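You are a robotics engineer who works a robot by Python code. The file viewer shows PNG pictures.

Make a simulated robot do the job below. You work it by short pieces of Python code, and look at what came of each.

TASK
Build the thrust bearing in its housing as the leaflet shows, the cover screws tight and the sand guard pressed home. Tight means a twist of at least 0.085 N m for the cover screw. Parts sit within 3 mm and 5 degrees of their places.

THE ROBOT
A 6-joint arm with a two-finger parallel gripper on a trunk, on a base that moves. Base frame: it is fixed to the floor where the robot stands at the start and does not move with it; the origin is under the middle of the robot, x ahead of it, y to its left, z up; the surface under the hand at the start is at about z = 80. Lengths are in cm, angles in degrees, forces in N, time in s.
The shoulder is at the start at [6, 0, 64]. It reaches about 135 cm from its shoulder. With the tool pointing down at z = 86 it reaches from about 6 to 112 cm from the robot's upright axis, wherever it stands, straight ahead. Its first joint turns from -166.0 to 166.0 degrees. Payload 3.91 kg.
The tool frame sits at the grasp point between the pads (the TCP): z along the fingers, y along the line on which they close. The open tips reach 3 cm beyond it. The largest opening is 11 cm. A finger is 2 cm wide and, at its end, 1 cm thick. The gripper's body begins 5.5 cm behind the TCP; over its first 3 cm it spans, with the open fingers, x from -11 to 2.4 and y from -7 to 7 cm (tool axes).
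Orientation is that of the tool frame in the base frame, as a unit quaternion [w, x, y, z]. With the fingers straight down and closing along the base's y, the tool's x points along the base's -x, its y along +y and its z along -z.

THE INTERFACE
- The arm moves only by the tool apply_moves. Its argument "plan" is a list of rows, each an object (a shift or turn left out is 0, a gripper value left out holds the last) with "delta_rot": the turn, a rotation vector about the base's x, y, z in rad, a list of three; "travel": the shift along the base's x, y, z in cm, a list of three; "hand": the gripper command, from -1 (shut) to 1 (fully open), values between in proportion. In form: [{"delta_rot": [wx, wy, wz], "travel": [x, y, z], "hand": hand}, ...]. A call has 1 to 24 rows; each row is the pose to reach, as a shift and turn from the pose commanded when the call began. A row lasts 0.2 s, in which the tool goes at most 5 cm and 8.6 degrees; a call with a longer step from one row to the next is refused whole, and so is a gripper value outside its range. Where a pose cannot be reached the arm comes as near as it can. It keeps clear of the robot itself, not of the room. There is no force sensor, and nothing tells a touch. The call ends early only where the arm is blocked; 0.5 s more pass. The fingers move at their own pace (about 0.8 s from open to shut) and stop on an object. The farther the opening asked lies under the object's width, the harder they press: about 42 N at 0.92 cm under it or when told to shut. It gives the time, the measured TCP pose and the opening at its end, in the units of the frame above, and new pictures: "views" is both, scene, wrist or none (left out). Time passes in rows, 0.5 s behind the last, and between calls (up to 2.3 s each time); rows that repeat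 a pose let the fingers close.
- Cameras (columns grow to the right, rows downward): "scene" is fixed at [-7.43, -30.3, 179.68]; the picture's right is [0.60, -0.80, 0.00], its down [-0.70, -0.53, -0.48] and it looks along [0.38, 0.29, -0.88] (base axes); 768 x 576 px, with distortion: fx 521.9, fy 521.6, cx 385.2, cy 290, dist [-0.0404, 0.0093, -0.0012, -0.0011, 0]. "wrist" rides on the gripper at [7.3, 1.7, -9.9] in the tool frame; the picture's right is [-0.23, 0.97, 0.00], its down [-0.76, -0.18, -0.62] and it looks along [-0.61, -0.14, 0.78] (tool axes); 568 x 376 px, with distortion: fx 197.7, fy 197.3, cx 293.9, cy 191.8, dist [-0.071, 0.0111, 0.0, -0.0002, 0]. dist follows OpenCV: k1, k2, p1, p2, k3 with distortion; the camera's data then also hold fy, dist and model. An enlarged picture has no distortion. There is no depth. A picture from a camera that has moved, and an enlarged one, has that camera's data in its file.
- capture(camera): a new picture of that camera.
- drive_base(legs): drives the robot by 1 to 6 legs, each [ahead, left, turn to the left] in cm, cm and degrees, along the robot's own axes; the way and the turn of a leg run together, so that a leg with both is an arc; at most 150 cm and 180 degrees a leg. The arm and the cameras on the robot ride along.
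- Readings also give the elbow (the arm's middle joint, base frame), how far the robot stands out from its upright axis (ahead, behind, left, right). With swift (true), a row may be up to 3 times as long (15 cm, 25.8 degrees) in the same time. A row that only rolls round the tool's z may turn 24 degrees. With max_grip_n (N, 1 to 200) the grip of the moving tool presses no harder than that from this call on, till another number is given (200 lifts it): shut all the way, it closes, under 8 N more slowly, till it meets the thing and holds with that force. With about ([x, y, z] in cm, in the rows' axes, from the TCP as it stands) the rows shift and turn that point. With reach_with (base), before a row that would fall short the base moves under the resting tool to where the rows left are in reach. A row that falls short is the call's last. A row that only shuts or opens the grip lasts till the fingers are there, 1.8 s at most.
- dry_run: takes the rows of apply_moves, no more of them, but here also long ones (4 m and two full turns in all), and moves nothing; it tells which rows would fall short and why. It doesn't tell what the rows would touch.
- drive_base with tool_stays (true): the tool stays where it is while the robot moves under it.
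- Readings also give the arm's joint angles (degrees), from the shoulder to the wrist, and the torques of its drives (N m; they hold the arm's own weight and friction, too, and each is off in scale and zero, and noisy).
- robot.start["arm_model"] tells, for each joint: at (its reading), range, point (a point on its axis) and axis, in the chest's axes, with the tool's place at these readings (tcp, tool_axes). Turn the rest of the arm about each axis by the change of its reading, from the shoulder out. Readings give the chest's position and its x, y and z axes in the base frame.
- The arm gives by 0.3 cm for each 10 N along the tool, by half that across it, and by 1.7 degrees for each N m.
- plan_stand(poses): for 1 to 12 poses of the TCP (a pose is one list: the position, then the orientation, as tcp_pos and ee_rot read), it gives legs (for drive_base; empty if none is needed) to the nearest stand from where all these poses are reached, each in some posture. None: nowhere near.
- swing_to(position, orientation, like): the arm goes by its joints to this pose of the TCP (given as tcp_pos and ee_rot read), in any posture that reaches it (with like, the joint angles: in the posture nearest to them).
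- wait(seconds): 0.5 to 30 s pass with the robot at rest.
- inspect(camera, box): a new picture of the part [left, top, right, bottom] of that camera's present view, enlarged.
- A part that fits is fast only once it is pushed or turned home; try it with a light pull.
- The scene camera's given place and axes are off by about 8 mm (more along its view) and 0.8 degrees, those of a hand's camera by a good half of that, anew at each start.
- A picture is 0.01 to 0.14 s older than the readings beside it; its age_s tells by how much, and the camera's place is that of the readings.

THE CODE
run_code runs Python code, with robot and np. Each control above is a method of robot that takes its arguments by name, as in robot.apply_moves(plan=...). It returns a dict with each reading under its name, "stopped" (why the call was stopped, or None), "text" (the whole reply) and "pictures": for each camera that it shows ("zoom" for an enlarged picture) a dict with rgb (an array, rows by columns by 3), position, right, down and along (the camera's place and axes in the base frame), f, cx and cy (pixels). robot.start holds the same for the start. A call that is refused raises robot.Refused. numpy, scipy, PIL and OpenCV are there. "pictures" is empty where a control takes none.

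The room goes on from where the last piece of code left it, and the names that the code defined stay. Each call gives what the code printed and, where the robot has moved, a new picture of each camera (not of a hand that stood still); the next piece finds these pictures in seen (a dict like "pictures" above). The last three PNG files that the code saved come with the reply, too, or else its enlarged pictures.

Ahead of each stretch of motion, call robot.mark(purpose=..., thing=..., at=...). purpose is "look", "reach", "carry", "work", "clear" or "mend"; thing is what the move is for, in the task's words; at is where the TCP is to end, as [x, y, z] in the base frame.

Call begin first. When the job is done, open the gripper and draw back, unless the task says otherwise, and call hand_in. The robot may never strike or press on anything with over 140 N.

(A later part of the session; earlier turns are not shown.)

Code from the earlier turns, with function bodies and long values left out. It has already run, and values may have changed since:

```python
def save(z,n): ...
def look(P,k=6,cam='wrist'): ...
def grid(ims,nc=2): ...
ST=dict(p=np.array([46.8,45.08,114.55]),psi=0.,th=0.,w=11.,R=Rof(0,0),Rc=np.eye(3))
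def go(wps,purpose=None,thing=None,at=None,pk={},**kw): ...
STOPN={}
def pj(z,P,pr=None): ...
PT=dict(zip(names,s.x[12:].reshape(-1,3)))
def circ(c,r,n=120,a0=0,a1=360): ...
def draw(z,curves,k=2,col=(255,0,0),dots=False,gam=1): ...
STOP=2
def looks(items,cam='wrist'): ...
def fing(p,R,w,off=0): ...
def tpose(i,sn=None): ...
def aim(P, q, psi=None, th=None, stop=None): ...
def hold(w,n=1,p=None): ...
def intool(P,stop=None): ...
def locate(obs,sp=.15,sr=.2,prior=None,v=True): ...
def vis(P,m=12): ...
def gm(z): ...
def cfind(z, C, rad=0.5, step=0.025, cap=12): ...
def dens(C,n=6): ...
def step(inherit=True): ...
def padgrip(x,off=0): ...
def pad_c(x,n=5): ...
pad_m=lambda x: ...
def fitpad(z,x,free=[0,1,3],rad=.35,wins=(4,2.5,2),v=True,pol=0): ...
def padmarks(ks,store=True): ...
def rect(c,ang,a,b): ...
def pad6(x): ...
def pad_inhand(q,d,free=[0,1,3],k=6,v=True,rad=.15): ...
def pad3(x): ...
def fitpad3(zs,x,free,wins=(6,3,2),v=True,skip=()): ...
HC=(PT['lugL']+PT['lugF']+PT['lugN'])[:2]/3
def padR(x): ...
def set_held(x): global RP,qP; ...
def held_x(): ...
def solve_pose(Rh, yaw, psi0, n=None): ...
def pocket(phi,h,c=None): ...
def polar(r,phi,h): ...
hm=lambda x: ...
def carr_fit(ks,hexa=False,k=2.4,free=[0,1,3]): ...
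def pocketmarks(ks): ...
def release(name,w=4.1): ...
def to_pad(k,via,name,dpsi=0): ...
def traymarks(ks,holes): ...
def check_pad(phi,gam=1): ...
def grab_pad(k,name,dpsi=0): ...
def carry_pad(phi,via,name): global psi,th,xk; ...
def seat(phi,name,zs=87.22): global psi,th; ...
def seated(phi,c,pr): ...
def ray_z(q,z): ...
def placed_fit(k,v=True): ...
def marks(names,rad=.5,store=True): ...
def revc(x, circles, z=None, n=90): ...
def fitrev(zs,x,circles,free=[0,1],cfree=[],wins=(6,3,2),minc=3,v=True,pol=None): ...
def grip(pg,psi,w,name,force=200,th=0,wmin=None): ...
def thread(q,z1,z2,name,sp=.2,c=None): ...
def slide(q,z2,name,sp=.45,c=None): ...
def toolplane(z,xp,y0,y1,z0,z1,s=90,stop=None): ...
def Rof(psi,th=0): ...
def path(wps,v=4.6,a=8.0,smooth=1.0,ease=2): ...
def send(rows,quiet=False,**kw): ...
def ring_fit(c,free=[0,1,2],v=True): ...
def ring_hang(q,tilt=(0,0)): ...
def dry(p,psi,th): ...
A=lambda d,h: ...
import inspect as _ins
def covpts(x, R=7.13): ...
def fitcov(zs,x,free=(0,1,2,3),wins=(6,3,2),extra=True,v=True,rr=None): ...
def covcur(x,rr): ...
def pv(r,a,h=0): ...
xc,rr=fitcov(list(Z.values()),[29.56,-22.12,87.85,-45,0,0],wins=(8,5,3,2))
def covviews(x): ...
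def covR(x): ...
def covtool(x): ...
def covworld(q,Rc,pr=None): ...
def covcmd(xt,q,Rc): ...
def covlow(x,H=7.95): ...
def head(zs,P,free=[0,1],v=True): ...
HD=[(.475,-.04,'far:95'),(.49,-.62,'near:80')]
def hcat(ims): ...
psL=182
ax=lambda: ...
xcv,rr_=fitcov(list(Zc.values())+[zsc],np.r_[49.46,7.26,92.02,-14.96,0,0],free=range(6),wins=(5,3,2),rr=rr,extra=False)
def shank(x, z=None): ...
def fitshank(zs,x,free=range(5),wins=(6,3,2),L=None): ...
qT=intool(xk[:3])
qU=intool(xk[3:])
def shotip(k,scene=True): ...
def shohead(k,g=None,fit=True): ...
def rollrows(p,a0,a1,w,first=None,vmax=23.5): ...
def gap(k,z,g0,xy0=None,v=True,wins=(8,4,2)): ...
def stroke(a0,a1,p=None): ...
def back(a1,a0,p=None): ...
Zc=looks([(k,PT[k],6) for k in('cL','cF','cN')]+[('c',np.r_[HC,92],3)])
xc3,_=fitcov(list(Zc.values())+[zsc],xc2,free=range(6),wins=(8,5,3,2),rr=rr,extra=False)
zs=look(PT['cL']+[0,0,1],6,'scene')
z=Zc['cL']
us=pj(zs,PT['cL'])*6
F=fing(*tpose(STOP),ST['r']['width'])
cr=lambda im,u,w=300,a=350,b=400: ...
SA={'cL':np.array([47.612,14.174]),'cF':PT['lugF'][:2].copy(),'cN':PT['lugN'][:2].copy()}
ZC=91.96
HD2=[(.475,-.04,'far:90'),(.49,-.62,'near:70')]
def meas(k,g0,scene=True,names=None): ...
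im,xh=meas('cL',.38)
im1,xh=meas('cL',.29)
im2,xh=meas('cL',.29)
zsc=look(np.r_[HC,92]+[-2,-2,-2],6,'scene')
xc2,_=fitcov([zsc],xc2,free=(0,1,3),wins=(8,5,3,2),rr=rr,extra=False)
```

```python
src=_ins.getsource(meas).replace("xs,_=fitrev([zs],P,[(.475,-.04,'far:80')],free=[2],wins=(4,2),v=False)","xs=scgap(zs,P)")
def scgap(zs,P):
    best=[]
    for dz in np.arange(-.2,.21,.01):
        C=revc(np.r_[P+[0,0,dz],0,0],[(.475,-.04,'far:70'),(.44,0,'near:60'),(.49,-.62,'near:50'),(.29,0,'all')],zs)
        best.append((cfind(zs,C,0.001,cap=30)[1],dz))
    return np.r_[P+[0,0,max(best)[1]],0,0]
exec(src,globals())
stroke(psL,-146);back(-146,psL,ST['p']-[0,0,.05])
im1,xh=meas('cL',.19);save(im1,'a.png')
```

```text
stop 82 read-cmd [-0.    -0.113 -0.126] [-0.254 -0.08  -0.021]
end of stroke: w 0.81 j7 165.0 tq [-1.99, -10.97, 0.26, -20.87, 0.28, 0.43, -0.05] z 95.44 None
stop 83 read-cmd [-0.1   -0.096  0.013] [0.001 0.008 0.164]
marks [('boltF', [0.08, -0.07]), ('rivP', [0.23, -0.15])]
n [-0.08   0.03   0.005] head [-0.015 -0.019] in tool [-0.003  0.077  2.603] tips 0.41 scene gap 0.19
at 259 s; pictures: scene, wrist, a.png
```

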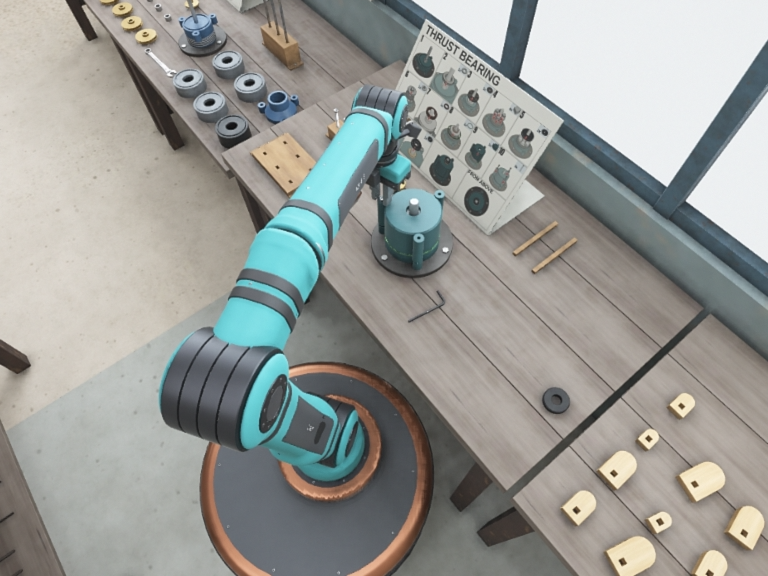

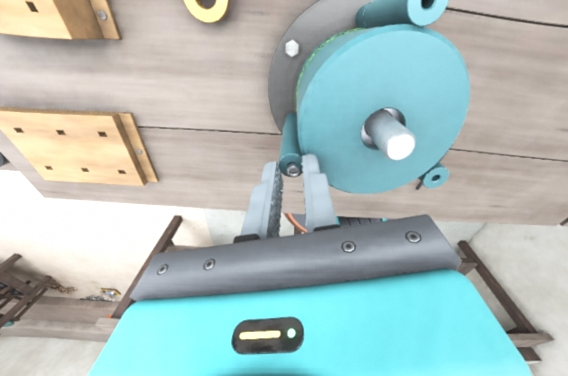

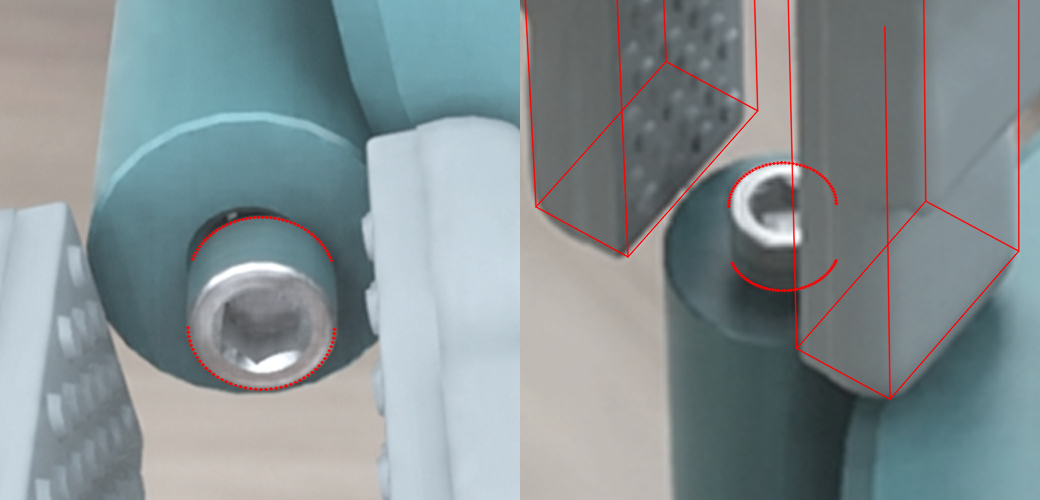

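```python
stroke(psL,-146)
p=ST['p'].copy()
robot.mark(purpose='clear',thing='cover screw',at=[47.6,14.2,98.0])
send(hold(2.4,1),quiet=True)
PT['sc2']=np.r_[63.73,37.55,89.92];PT['sc3']=np.r_[64.76,41.43,89.92]
def tohover(k,ps,p):
    ph=np.r_[PT[k][:2]+[.15,.08],89.92+3+1.2];ps0=ST['psi']
    robot.mark(purpose='reach',thing='cover screw',at=[round(PT[k][0],1),round(PT[k][1],1),92.3])
    f=lambda t:ps0+(ps-ps0)*t
    rows=path([(p+[0,0,3.6],f(.08),0,2.4,.5),((p+ph)/2*[1,1,0]+[0,0,100],f(.52),0,2.4),(ph+[-.3,-.6,1.8],f(.95),0,2.4),(ph,ps,0,2.4,.4)],smooth=.8,ease=1.5,a=8.3)
    print(len(rows));send(rows);step(False)
tohover('sc2',20,p)
def scmeas(k):
    obs,V=marks(['rivS','rivP','bush'],rad=.45,store=False)
    if obs: locate(obs,prior=STOPN[STOP].copy())
    z=looks([('h',PT[k],6)])['h'];zs=look(PT[k]-[0,0,1],6,'scene')
    d,sc=cfind(z,revc(np.r_[PT[k],0,0],HD2,z),.35,cap=20)
    x,_=fitrev([z],PT[k]+d,HD2,free=[0,1],wins=(4,2));print('in tool',intool(x[:3]))
    us=pj(zs,PT[k])*4;cr=lambda im,u,w,a,b: np.pad(im,((600,600),(600,600),(0,0)))[int(u[1])+600-a:int(u[1])+600+b,int(u[0])+600-w:int(u[0])+600+w]
    F=fing(*tpose(STOP),ST['r']['width'])
    save(hcat([draw(z,revc(x,HD2,z)+F,2),cr(draw(zs,revc(x,HD2,zs)+F,4),us,350,400,354)]),'a.png');return x[:3]
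xh=scmeas('sc2')
zsc=look(np.r_[HC,92]+[-2,-2,-2],6,'scene')
xc2,_=fitcov([zsc],xc2,free=(0,1,3),wins=(8,5,3,2),rr=rr,extra=False);save(draw(zsc,[],2),'b.png')
```

```text
stop 84 read-cmd [-0.138  0.011 -0.028] [-0.151 -0.22  -0.071]
end of stroke: w 0.84 j7 165.0 tq [-2.58, -11.34, 0.59, -20.92, 0.22, 0.36, -0.03] z 95.24 None
22
cmd [63.88 37.63 94.12] 20.0 0.0 | tcp [63.63, 37.59, 94.12] w 2.33 j [-33.1, 9.2, 0.0, 93.2, 0.0, 77.6, 12.9] tq [-0.22, -34.27, 0.24, -21.3, -0.12, -0.11, -0.09] t 269.7
stop 85 read-cmd [-0.294 -0.065  0.033] [-0.044  0.201  0.165]
marks [('bush', [0.13, 0.1])]
located [-0.122 -0.057  0.016 -0.031  0.044 -0.055] res px [0.]
[63.78 37.56 89.92  0.    0.  ] [[0.475, -0.04], [0.49, -0.62]] n [42, 41] med 0.73
in tool [-0.019 -0.019  4.216]
[ 49.51    7.326  91.958 -15.91    0.014   0.093] [0.344 1.094 5.811 1.598] n [(0, 35), (1, 55), (2, 48), (3, 52), (4, 55), (5, 60), (6, 114), (7, 51)] med 0.4
at 270 s; pictures: scene, wrist, a.png, b.png
```

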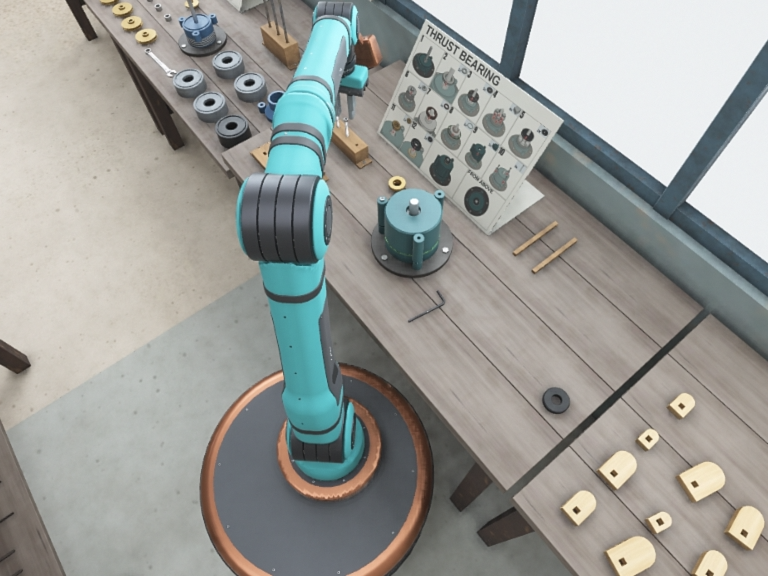

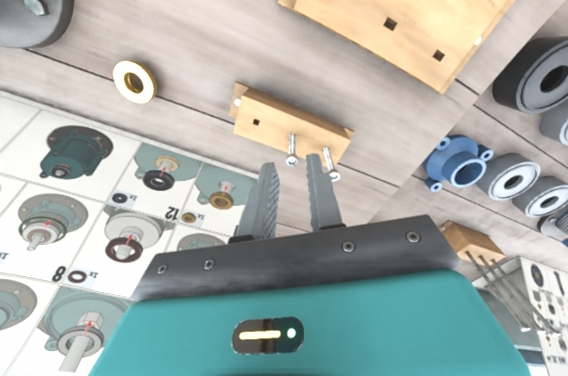

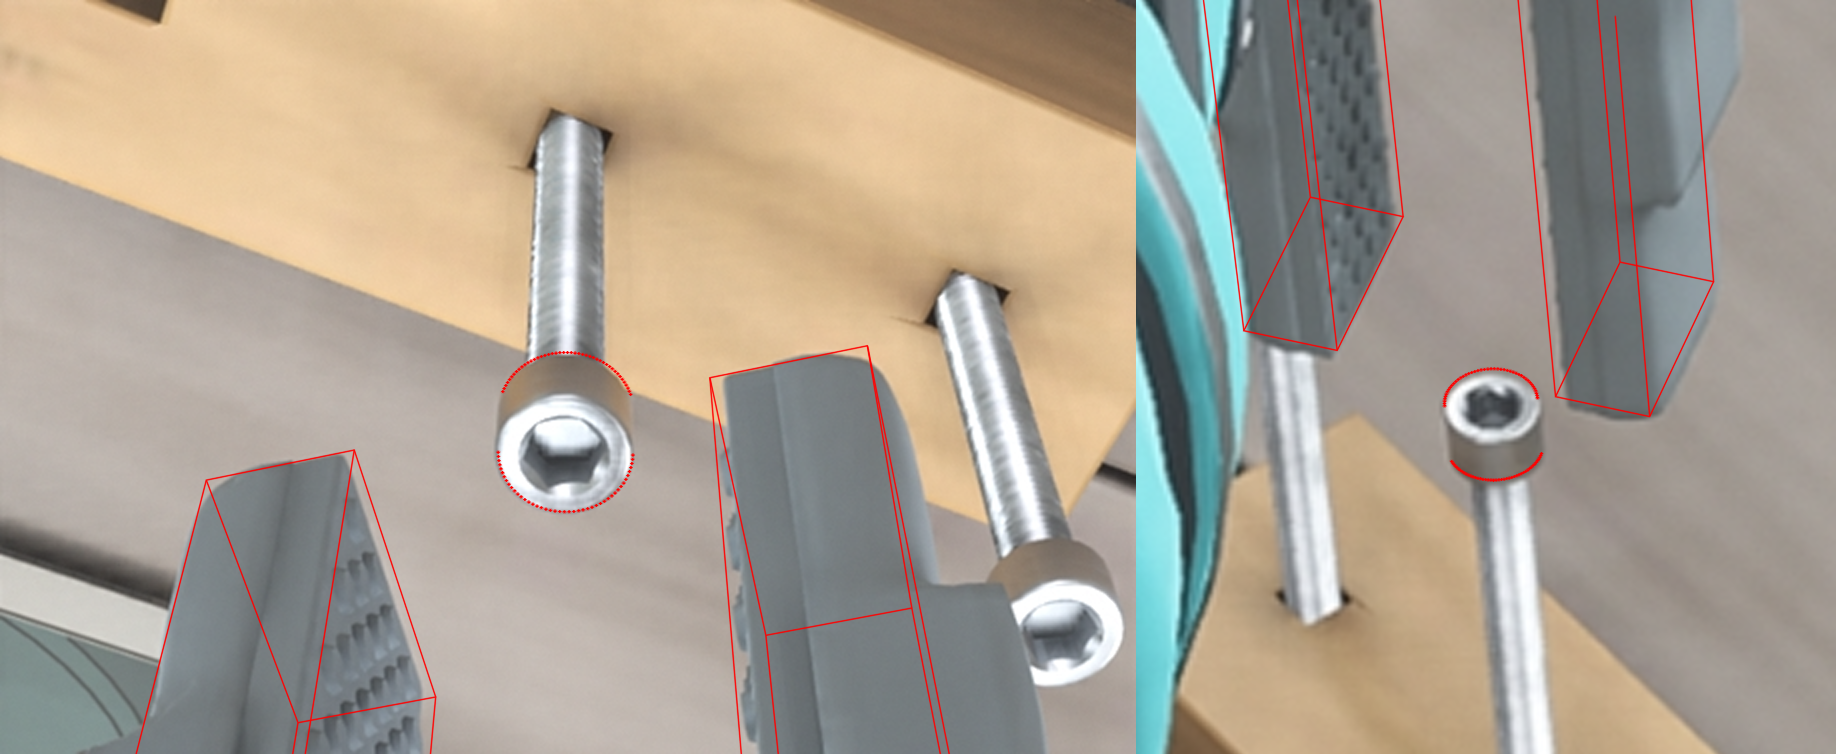

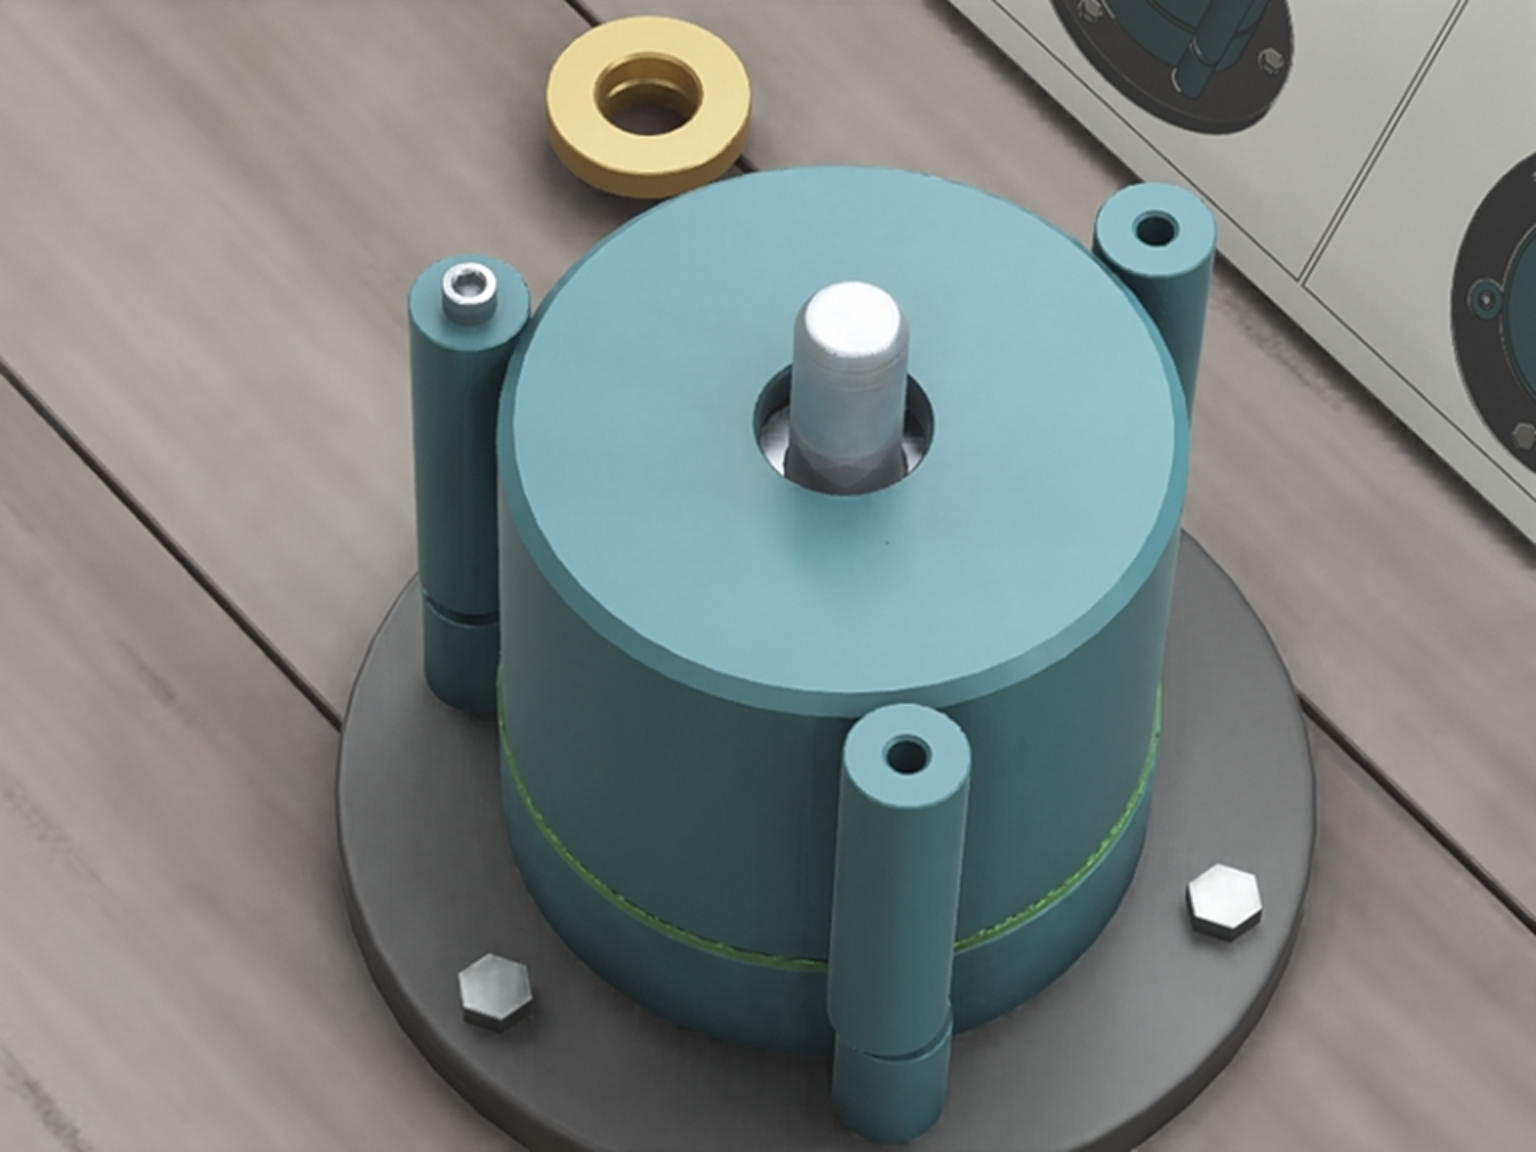

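```python
def pickscrew(xh,k,psE):
    ps=ST['psi'];p=aim(xh,[0.01,0.005,2.42])-[0,0,.04]
    robot.mark(purpose='reach',thing='cover screw',at=[round(float(a),1) for a in p])
    rows=path([(p+[0,0,.7],ps,0,2.1,.25),(p,ps,0,1.9,.15)],smooth=.3,ease=1)
    r=send(rows+[(p,ps,0,1.9),(p,ps,0,0)]);step()
    z=looks([('h',xh,6)])['h']
    x,_=fitrev([z],xh,[(.475,-.04,'far:60'),(.49,-.62,'near:60')],free=[0,1],wins=(6,3,2));print('in tool',intool(x[:3]))
    assert .7<r['width']<1.05
    ph=np.r_[PT[k][:2]+[.02,.0],ZC+1.1+11.8]
    f=lambda t:ps+(psE-ps)*t
    rows=path([(p+[0,0,6.3],ps,0,0,.45),(p+[-1,-2,11.5],f(.14),0,0,.9),(ph+[1,2.5,1.5],f(.92),0,0),(ph,psE,0,0,.5)],smooth=.7,ease=2,a=8.3)
    robot.mark(purpose='carry',thing='cover screw',at=[round(PT[k][0],1),round(PT[k][1],1),95.4])
    print(len(rows));send(rows);step(False)
def overhole(k,ref):
    global xcv2,qT,qU
    obs,V=marks(['boltF','boltN','boltR','bush','rivS','rivP','shaft'],rad=.4,store=False);locate(obs)
    Zc=looks([(m,PT[m],6) for m in('cL','cF','cN') if vis(PT[m],6)]+[('c',np.r_[HC,92],3)])
    zsc=look(np.r_[HC,92]+[-1,0,0],6,'scene')
    xcv2,_=fitcov(list(Zc.values())+[zsc],ref,free=range(6),wins=(5,3,2),rr=rr,extra=False)
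    for m,P in zip(('cL','cF','cN'),covpts(xcv2)): print(m,P,P[:2]-SA[m]);PT[m]=P
    p_,R_=tpose(STOP)
    Z=looks([('tip',p_+R_@[0,0,11],6),('h',p_+R_@[0,0,4],6)]);zs=look(p_+R_@[0,0,9],6,'scene')
    xk=fitshank([Z['tip'],Z['h'],zs],np.r_[p_+R_@[0,0,11.78],p_+R_@[0,0,3.03]])
    qT=intool(xk[:3]);qU=intool(xk[3:]);print('tip in tool',qT,'top',qU,'tip-hole',xk[:3]-PT[k])
    cr=lambda im,u,w=300,a=350,b=400: np.pad(im,((800,800),(800,800),(0,0)))[int(u[1])+800-a:int(u[1])+800+b,int(u[0])+800-w:int(u[0])+800+w]
    z=Z['tip']
    save(hcat([cr(draw(z,[c[0] for c in shank(xk,z)]+[circ(PT[k],.345,31)],3),pj(z,PT[k])*3),cr(draw(zs,[c[0] for c in shank(xk,zs)]+[circ(PT[k],.345,31)],4),pj(zs,PT[k])*4,a=600,b=150)]),'a.png')
for m,P in zip(('cL','cF','cN'),covpts(xc3)): PT[m]=P
psF=169.5
pickscrew(xh,'cF',psF)
overhole('cF',xc3)
```

```text
cmd [63.914 37.617 92.284] 20.0 0 | tcp [63.69, 37.49, 92.26] w 0.85 j [-33.1, 9.5, 0.0, 94.7, -0.1, 75.8, 12.9] tq [-1.44, -33.26, 0.01, -20.6, -0.13, -0.14, -0.03] t 271.3
stop 86 read-cmd [-0.179 -0.132 -0.089] [-0.178  0.253  0.267]
[63.807 37.559 89.92   0.     0.   ] [[0.475, -0.04], [0.49, -0.62]] n [34, 30] med 0.19
in tool [-0.015 -0.005  2.38 ]
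24
cmd [ 56.343   5.365 104.86 ] 169.5 0.0 | tcp [56.24, 5.24, 104.93] w 0.85 j [-6.0, -8.9, 0.0, 101.7, 0.0, 87.5, -163.3] tq [-1.2, -16.32, 0.0, -20.55, 0.04, 0.14, -0.03] t 277.5
stop 87 read-cmd [-0.154 -0.142  0.011] [-0.097  0.217 -0.364]
marks [('boltF', [0.15, 0.08]), ('boltR', [0.25, 0.05]), ('bush', [0.15, 0.13]), ('rivS', [0.13, 0.13]), ('rivP', [0.15, -0.05])]
located [-0.105 -0.042  0.009 -0.143  0.235 -0.144] res px [0.2 0.1 0.1 0.8 0.5]
[ 49.436   7.296  92.007 -15.844   0.307   0.049] [0.344 1.094 5.811 1.598] n [(1, 16), (6, 14), (7, 13), (2, 45), (3, 53), (6, 2), (4, 60), (5, 58), (6, 22), (7, 3), (1, 16), (2, 52), (3, 57), (4, 60), (5, 60), (6, 61), (7, 14), (0, 37), (1, 57), (2, 37), (3, 51), (4, 48), (5, 59), (6, 96), (7, 50)] med 0.29
cL [47.692 14.209 92.045] [0.08  0.035]
cF [56.295  5.349 91.99 ] [-0.079 -0.083]
cN [44.32   2.329 91.984] [-0.108  0.119]
[ 56.18    5.294  93.148  56.215   5.32  101.839] len 8.690681782352366 [6, 27, 15, 10, 30, 15, 25, 30, 9] 0.13303463033538138
tip in tool [-0.009  0.    11.721] top [-0.01  -0.003  3.03 ] tip-hole [-0.115 -0.055  1.158]
at 278 s; pictures: scene, wrist, a.png
```

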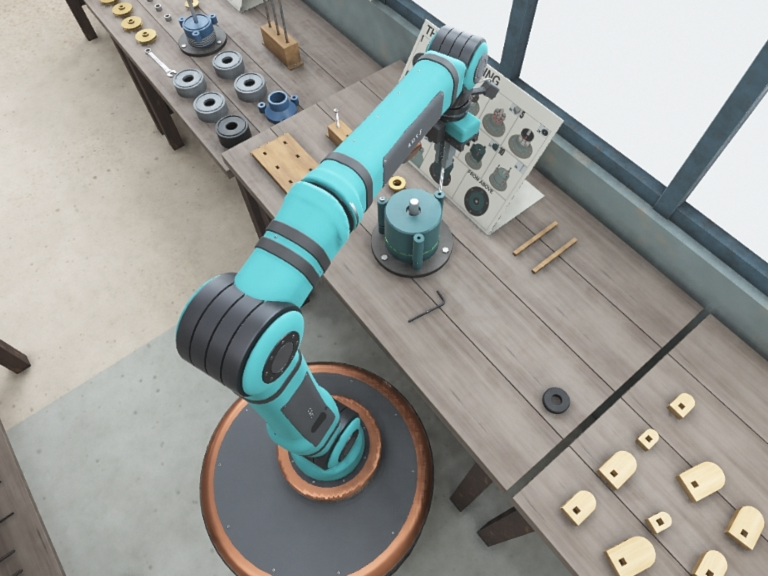

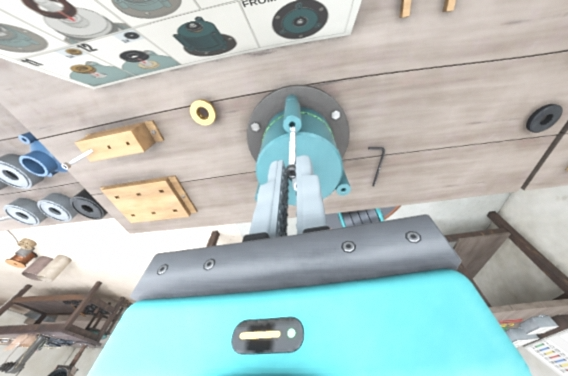

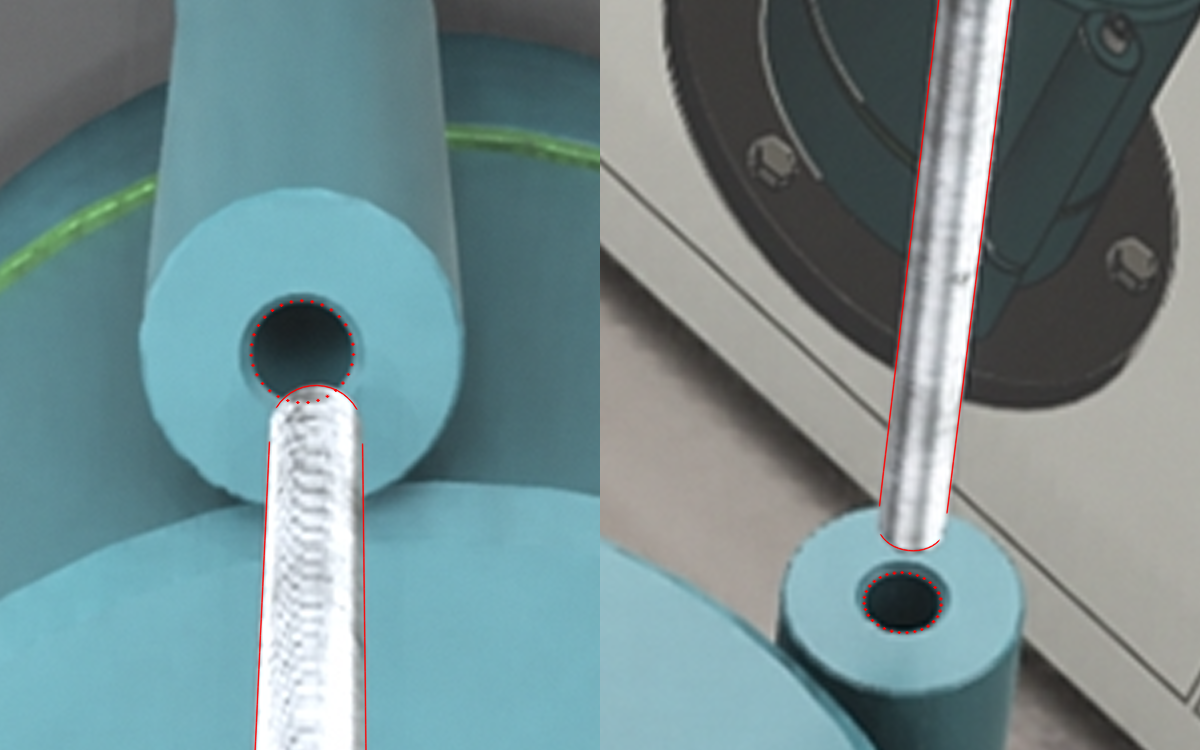

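```python
USED=['cL']
p=aim(PT['cF']+[.01,.01,.35],qT)
go([(p+[0,0,.4],psF,0,0,.2),(p,psF,0,0,.12)],'carry','cover screw',at=[56.4,5.4,95.4],pk=dict(smooth=.2,ease=1));step()
T_=shotip('cF')
```

```text
cmd [ 56.467   5.43  104.052] 169.5 0.0 | tcp [56.24, 5.28, 104.05] w 0.85 j [-6.0, -8.8, 0.0, 102.5, 0.0, 86.6, -163.3] tq [-0.17, -15.74, 0.26, -20.49, -0.09, 0.01, -0.08] t 278.6
stop 88 read-cmd [-0.04  -0.088 -0.023] [-0.085  0.277 -0.342]
marks [('cF', [0.03, 0.05]), ('cN', [0.03, 0.03]), ('boltF', [0.05, -0.02]), ('boltR', [0.03, 0.0])]
located [-0.129 -0.105  0.009 -0.061  0.253 -0.195] res px [0.1 0.2 0.4 0.5]
tip-hole [-0.017 -0.035  0.35 ]
at 279 s; pictures: scene, wrist, a.png
```

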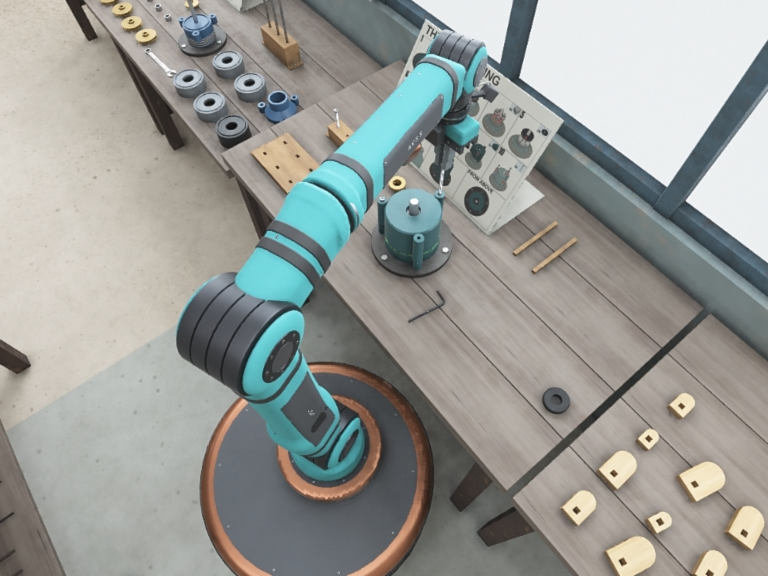

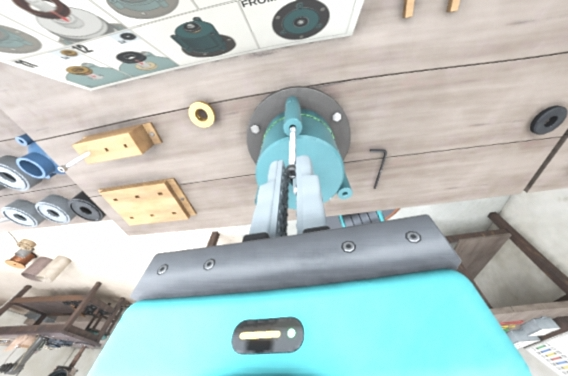

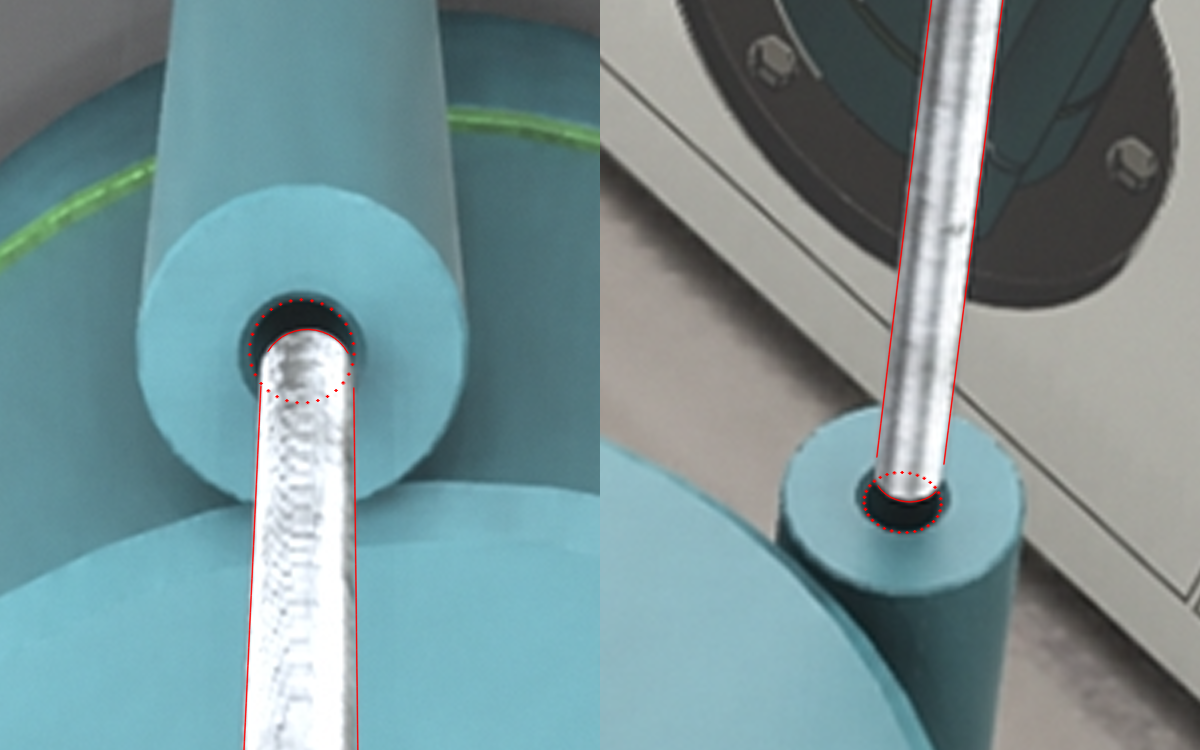

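```python
p0=ST['p']+[.02,.04,0]
p2=aim(np.r_[SA['cF']+[-.01,.06],84.35],qT);print(p0,p2)
pm=np.r_[p0[:2],p2[2]+2.5]
go([(p0-[0,0,1.2],psF,0,0,.1),(pm,psF,0,0,.35),(p2,psF,0,0,.15)],'carry','cover screw',at=[56.4,5.4,95.4],pk=dict(smooth=.4,ease=1));step()
def covnow(ref):
    obs,V=marks(['boltF','boltN','boltR','bush','rivS','rivP','shaft'],rad=.4,store=False);locate(obs,prior=STOPN[STOP].copy())
    Zc=looks([(m,PT[m],6) for m in('cL','cF','cN') if vis(PT[m],6)]+[('c',np.r_[HC,92],3)])
    zsc=look(np.r_[HC,92]+[-1,0,0],6,'scene')
    x,_=fitcov(list(Zc.values())+[zsc],ref,free=range(6),wins=(6,3,2),rr=rr,extra=False)
    xs,_=fitcov([zsc],ref,free=(0,1,3),wins=(6,3,2),rr=rr,extra=False)
    for m,P in zip(('cL','cF','cN'),covpts(x)): print(m,P,P[:2]-SA[m]);PT[m]=P
    p_,R_=tpose(STOP);print('tip',p_+R_@qT,'head',p_+R_@qU)
    save(grid([draw(z,covcur(x,rr),1) for z in Zc.values()],2),'a.png');save(draw(zsc,covcur(xcv,rr),2),'b.png');return x
xcv2=covnow(xcv2)
```

```text
[ 56.487   5.47  104.052] [56.554  5.608 96.062]
cmd [56.554  5.608 96.062] 169.5 0.0 | tcp [56.3, 5.46, 95.99] w 0.85 j [-6.2, -8.3, 0.0, 110.4, 0.0, 78.0, -163.5] tq [-1.15, -16.49, -0.04, -19.82, 0.4, -0.12, -0.09] t 281.0
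stop 89 read-cmd [-0.116 -0.072  0.002] [-0.048  0.053  0.181]
marks [('boltF', [-0.05, -0.02]), ('boltR', [-0.17, -0.02]), ('bush', [0.05, -0.07]), ('rivS', [0.13, -0.15]), ('rivP', [0.23, -0.07])]
located [-0.063 -0.072 -0.008 -0.049  0.15   0.287] res px [0.3 0.1 0.1 1.8 0.7]
[ 49.477   7.296  92.023 -14.974  -0.134  -0.24 ] [0.344 1.094 5.811 1.598] n [(1, 5), (6, 3), (7, 19), (2, 7), (3, 27), (6, 9), (5, 3), (6, 9), (1, 10), (2, 18), (3, 9), (5, 6), (6, 38), (7, 25), (1, 13), (2, 20), (3, 34), (4, 58), (5, 59), (6, 79), (7, 50)] med 0.32
[ 49.512   7.298  92.007 -15.058   0.307   0.049] [0.344 1.094 5.811 1.598] n [(1, 12), (2, 20), (3, 35), (4, 55), (5, 59), (6, 90), (7, 52)] med 0.28
cL [47.628 14.182 91.999] [0.016 0.008]
cF [56.365  5.453 92.056] [-0.009  0.022]
cN [44.437  2.252 92.014] [0.009 0.042]
tip [56.451  5.527 84.333] head [56.473  5.538 93.024]
at 281 s; pictures: scene, wrist, a.png, b.png
```

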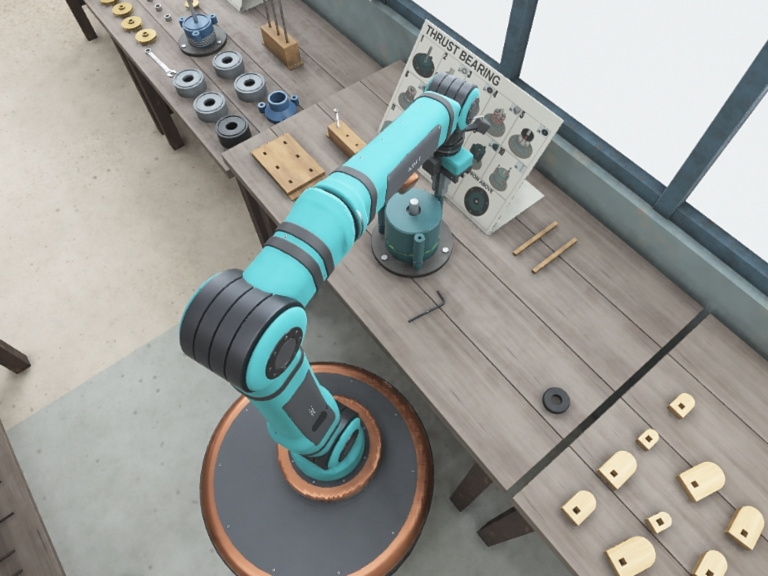

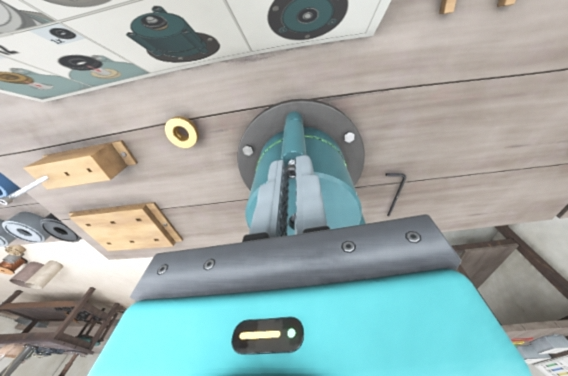

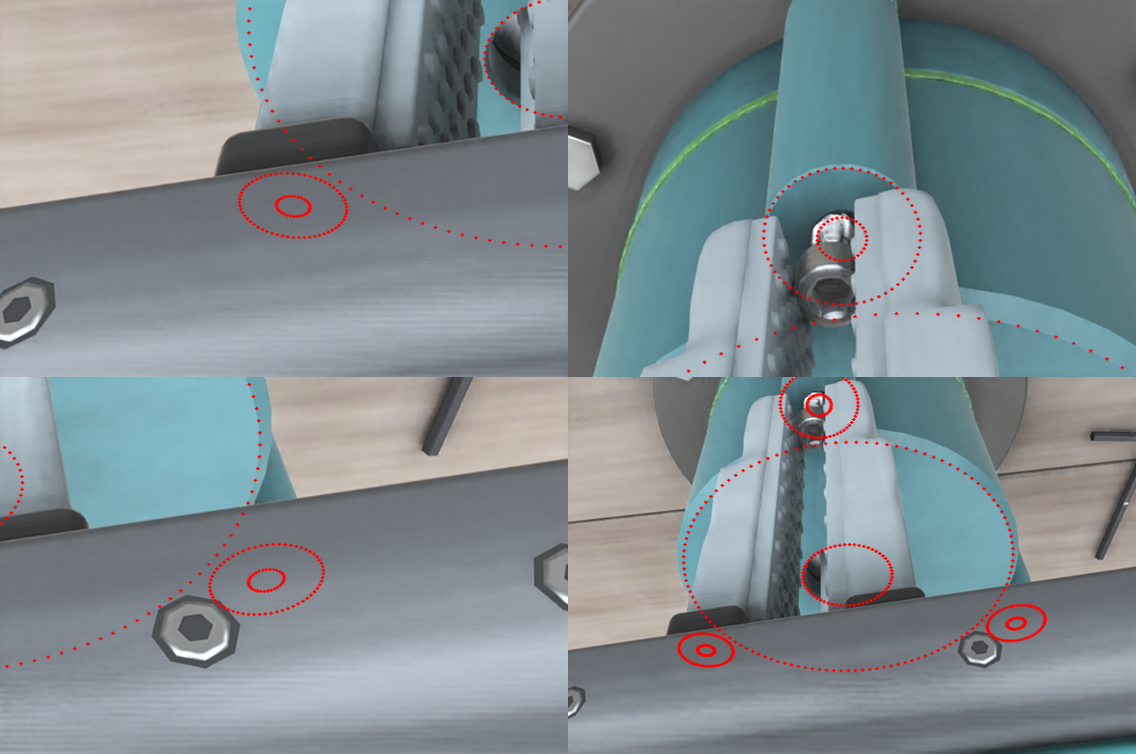

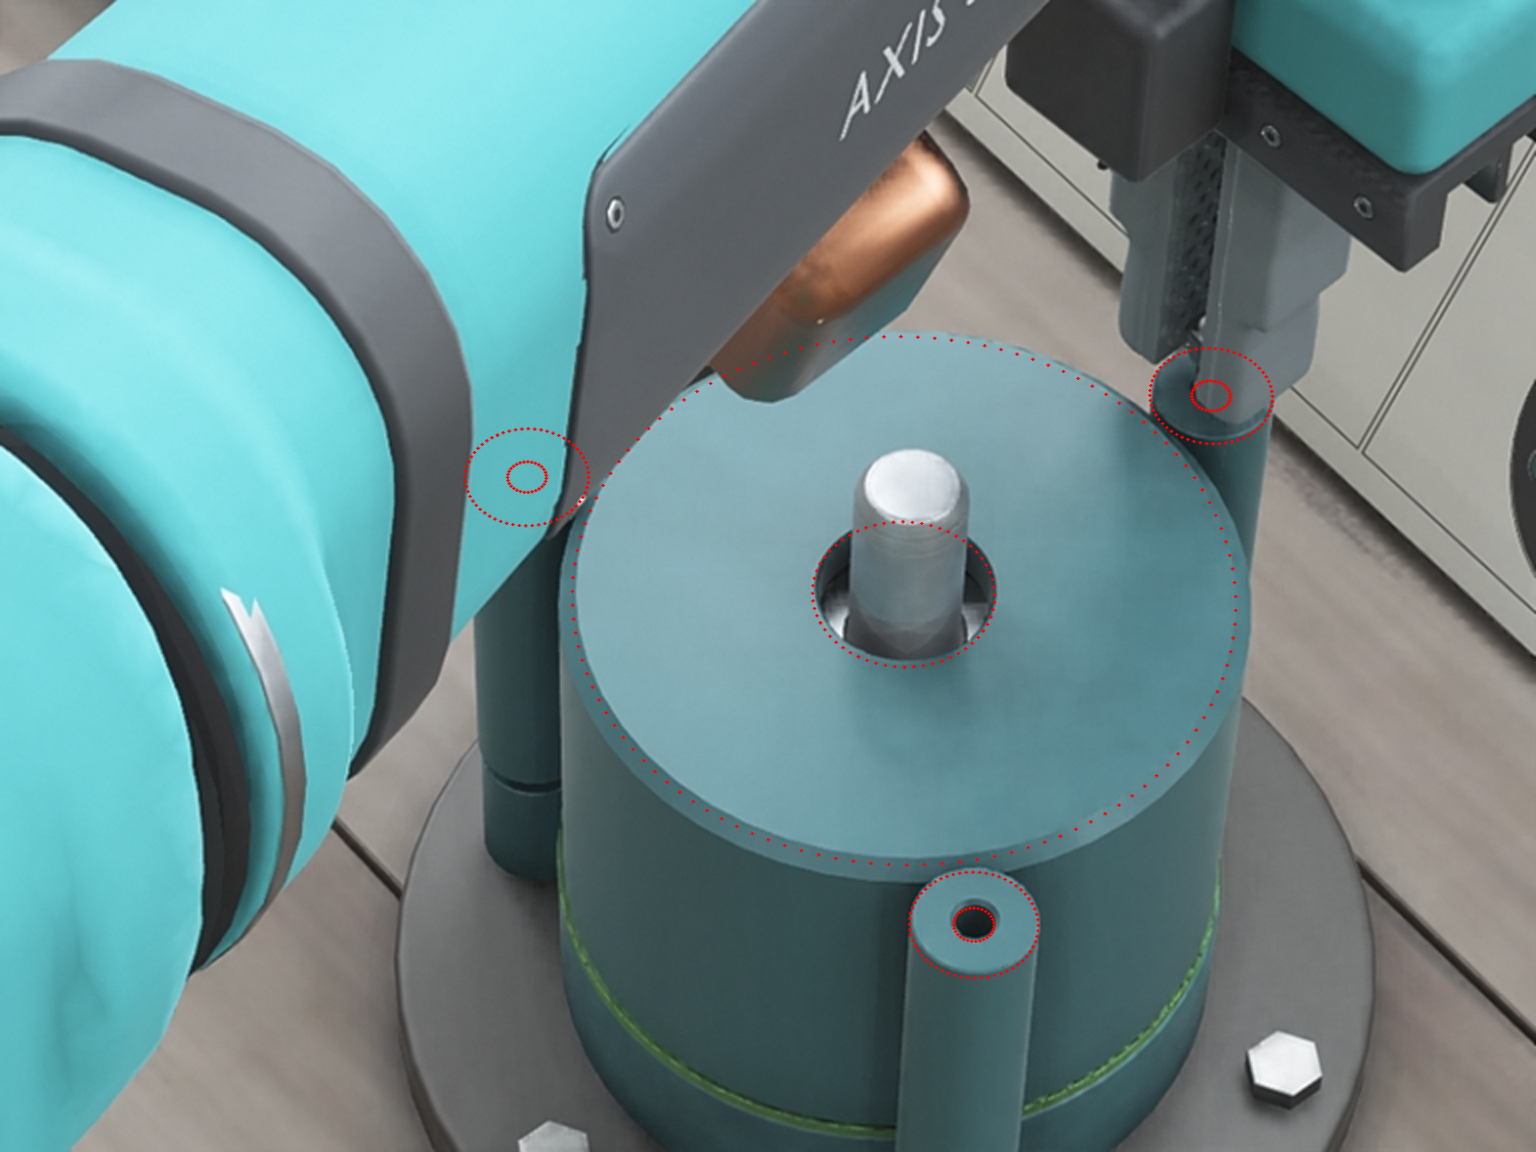

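```python
p=ST['p']+[-.09,-.09,-.72]
go([(p+[0,0,.45],psF,0,0,.08),(p,psF,0,0,.08)],'work','cover screw',pk=dict(smooth=.2,ease=.5));step()
im,xh=meas('cF',.55);save(im,'a.png')
```

```text
cmd [56.464  5.518 95.342] 169.5 0.0 | tcp [56.34, 5.4, 95.64] w 0.85 j [-6.1, -8.4, 0.0, 111.0, 0.0, 77.4, -163.7] tq [-2.65, -12.36, 0.21, -17.08, 0.5, 0.02, -0.04] t 281.9
stop 90 read-cmd [-0.014 -0.225  0.18 ] [-0.028  0.029  0.236]
marks [('boltF', [0.08, -0.1]), ('boltR', [0.1, 0.05]), ('rivP', [0.18, -0.35]), ('bush', [0.03, -0.17])]
n [-0.076 -0.125  0.242] head [-0.03  -0.016] in tool [-0.046 -0.016  2.455] tips 0.62 scene gap 0.51
at 282 s; pictures: scene, wrist, a.png
```

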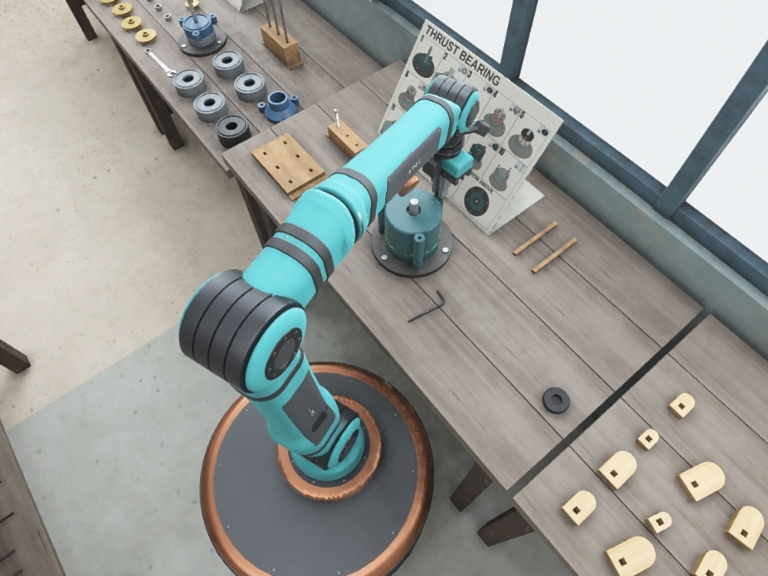

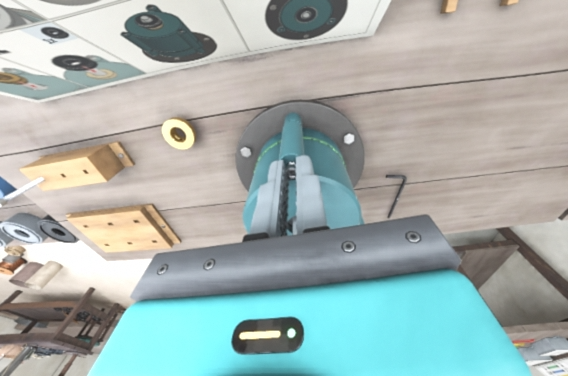

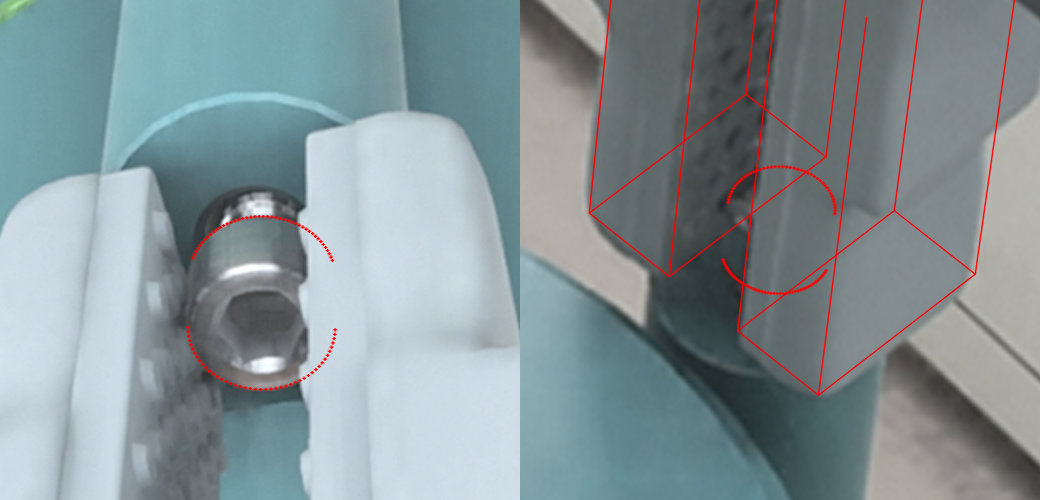

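```python
eF=6.15-165
robot.mark(purpose='work',thing='cover screw',at=[56.4,5.4,95.3])
r=send(rollrows(ST['p']+[0,-.03,0],psF,eF,0));step(False)
back(eF,psF,ST['p']+[0,0,.03])
im,xh=meas('cF',.48);save(im,'a.png')
```

```text
cmd [56.464  5.488 95.342] -158.85 0 | tcp [56.32, 5.4, 95.45] w 0.85 j [-6.3, -8.3, 0.0, 111.0, -0.5, 77.4, 164.9] tq [-1.91, -12.81, 0.28, -19.05, 0.56, -0.28, -0.05] t 285.7
stop 91 read-cmd [-0.096  0.079  0.192] [-0.485  0.193  0.312]
stop 92 read-cmd [-0.118 -0.101 -0.108] [ 0.108 -0.018 -0.103]
marks [('boltF', [0.13, 0.03]), ('boltR', [0.1, 0.08]), ('rivP', [0.25, -0.25]), ('bush', [0.13, 0.0])]
n [-0.08  -0.095  0.071] head [-0.021 -0.004] in tool [-0.033 -0.028  2.383] tips 0.48 scene gap 0.46
at 290 s; pictures: scene, wrist, a.png
```

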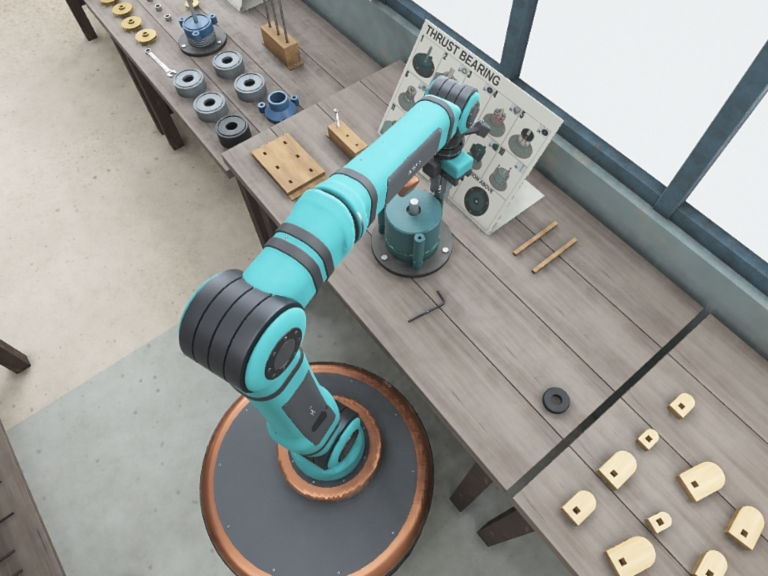

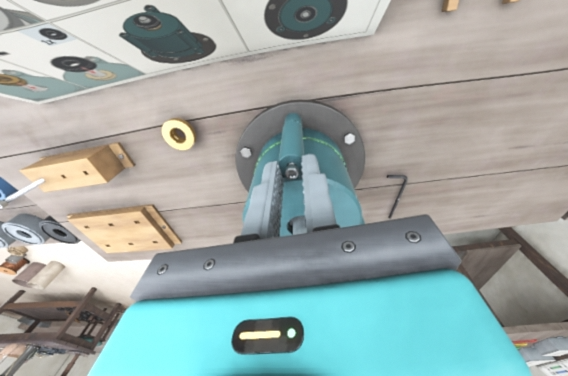

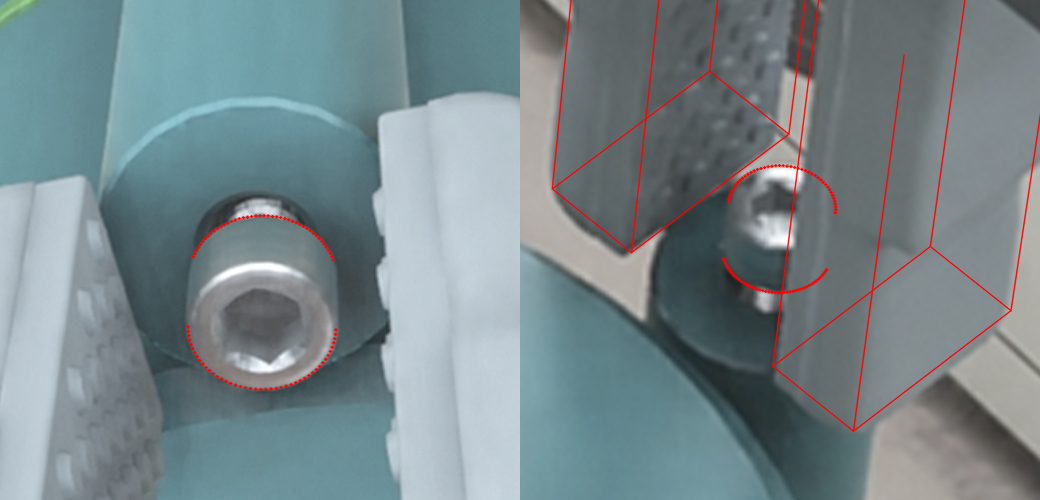

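```python
stroke(psF,eF);back(eF,psF)
im1,xh=meas('cF',.37)
assert np.linalg.norm(intool(xh[:3])[:2])<.11
stroke(psF,eF);back(eF,psF,ST['p']-[0,0,.03])
im2,xh=meas('cF',.28);save(np.concatenate([im1,im2]),'a.png')
```

```text
stop 93 read-cmd [-0.131 -0.091 -0.09 ] [-0.359 -0.115 -0.142]
end of stroke: w 0.81 j7 165.3 tq [-2.37, -16.31, 0.36, -21.17, 0.62, -0.44, -0.15] z 95.24 None
stop 94 read-cmd [-0.001 -0.159 -0.056] [-0.314  0.188  0.029]
marks [('boltF', [0.13, 0.13]), ('boltR', [0.13, 0.13]), ('rivP', [0.13, 0.18]), ('bush', [0.13, 0.2])]
n [-0.077 -0.08   0.005] head [-0.044 -0.026] in tool [-0.053 -0.001  2.427] tips 0.42 scene gap 0.36
stop 95 read-cmd [-0.124  0.014 -0.163] [-0.551  0.07   0.334]
end of stroke: w 0.87 j7 164.9 tq [-3.74, -16.68, 0.31, -20.86, 1.06, 0.19, -0.08] z 95.21 None
stop 96 read-cmd [-0.092  0.099  0.128] [-0.27   0.369  0.026]
marks [('boltF', [0.15, -0.05]), ('boltR', [0.2, -0.02]), ('rivP', [0.3, -0.2]), ('bush', [0.18, -0.02])]
n [-0.093  0.038  0.049] head [-0.07  -0.032] in tool [-0.034  0.128  2.532] tips 0.43 scene gap 0.27
at 307 s; pictures: scene, wrist, a.png
```

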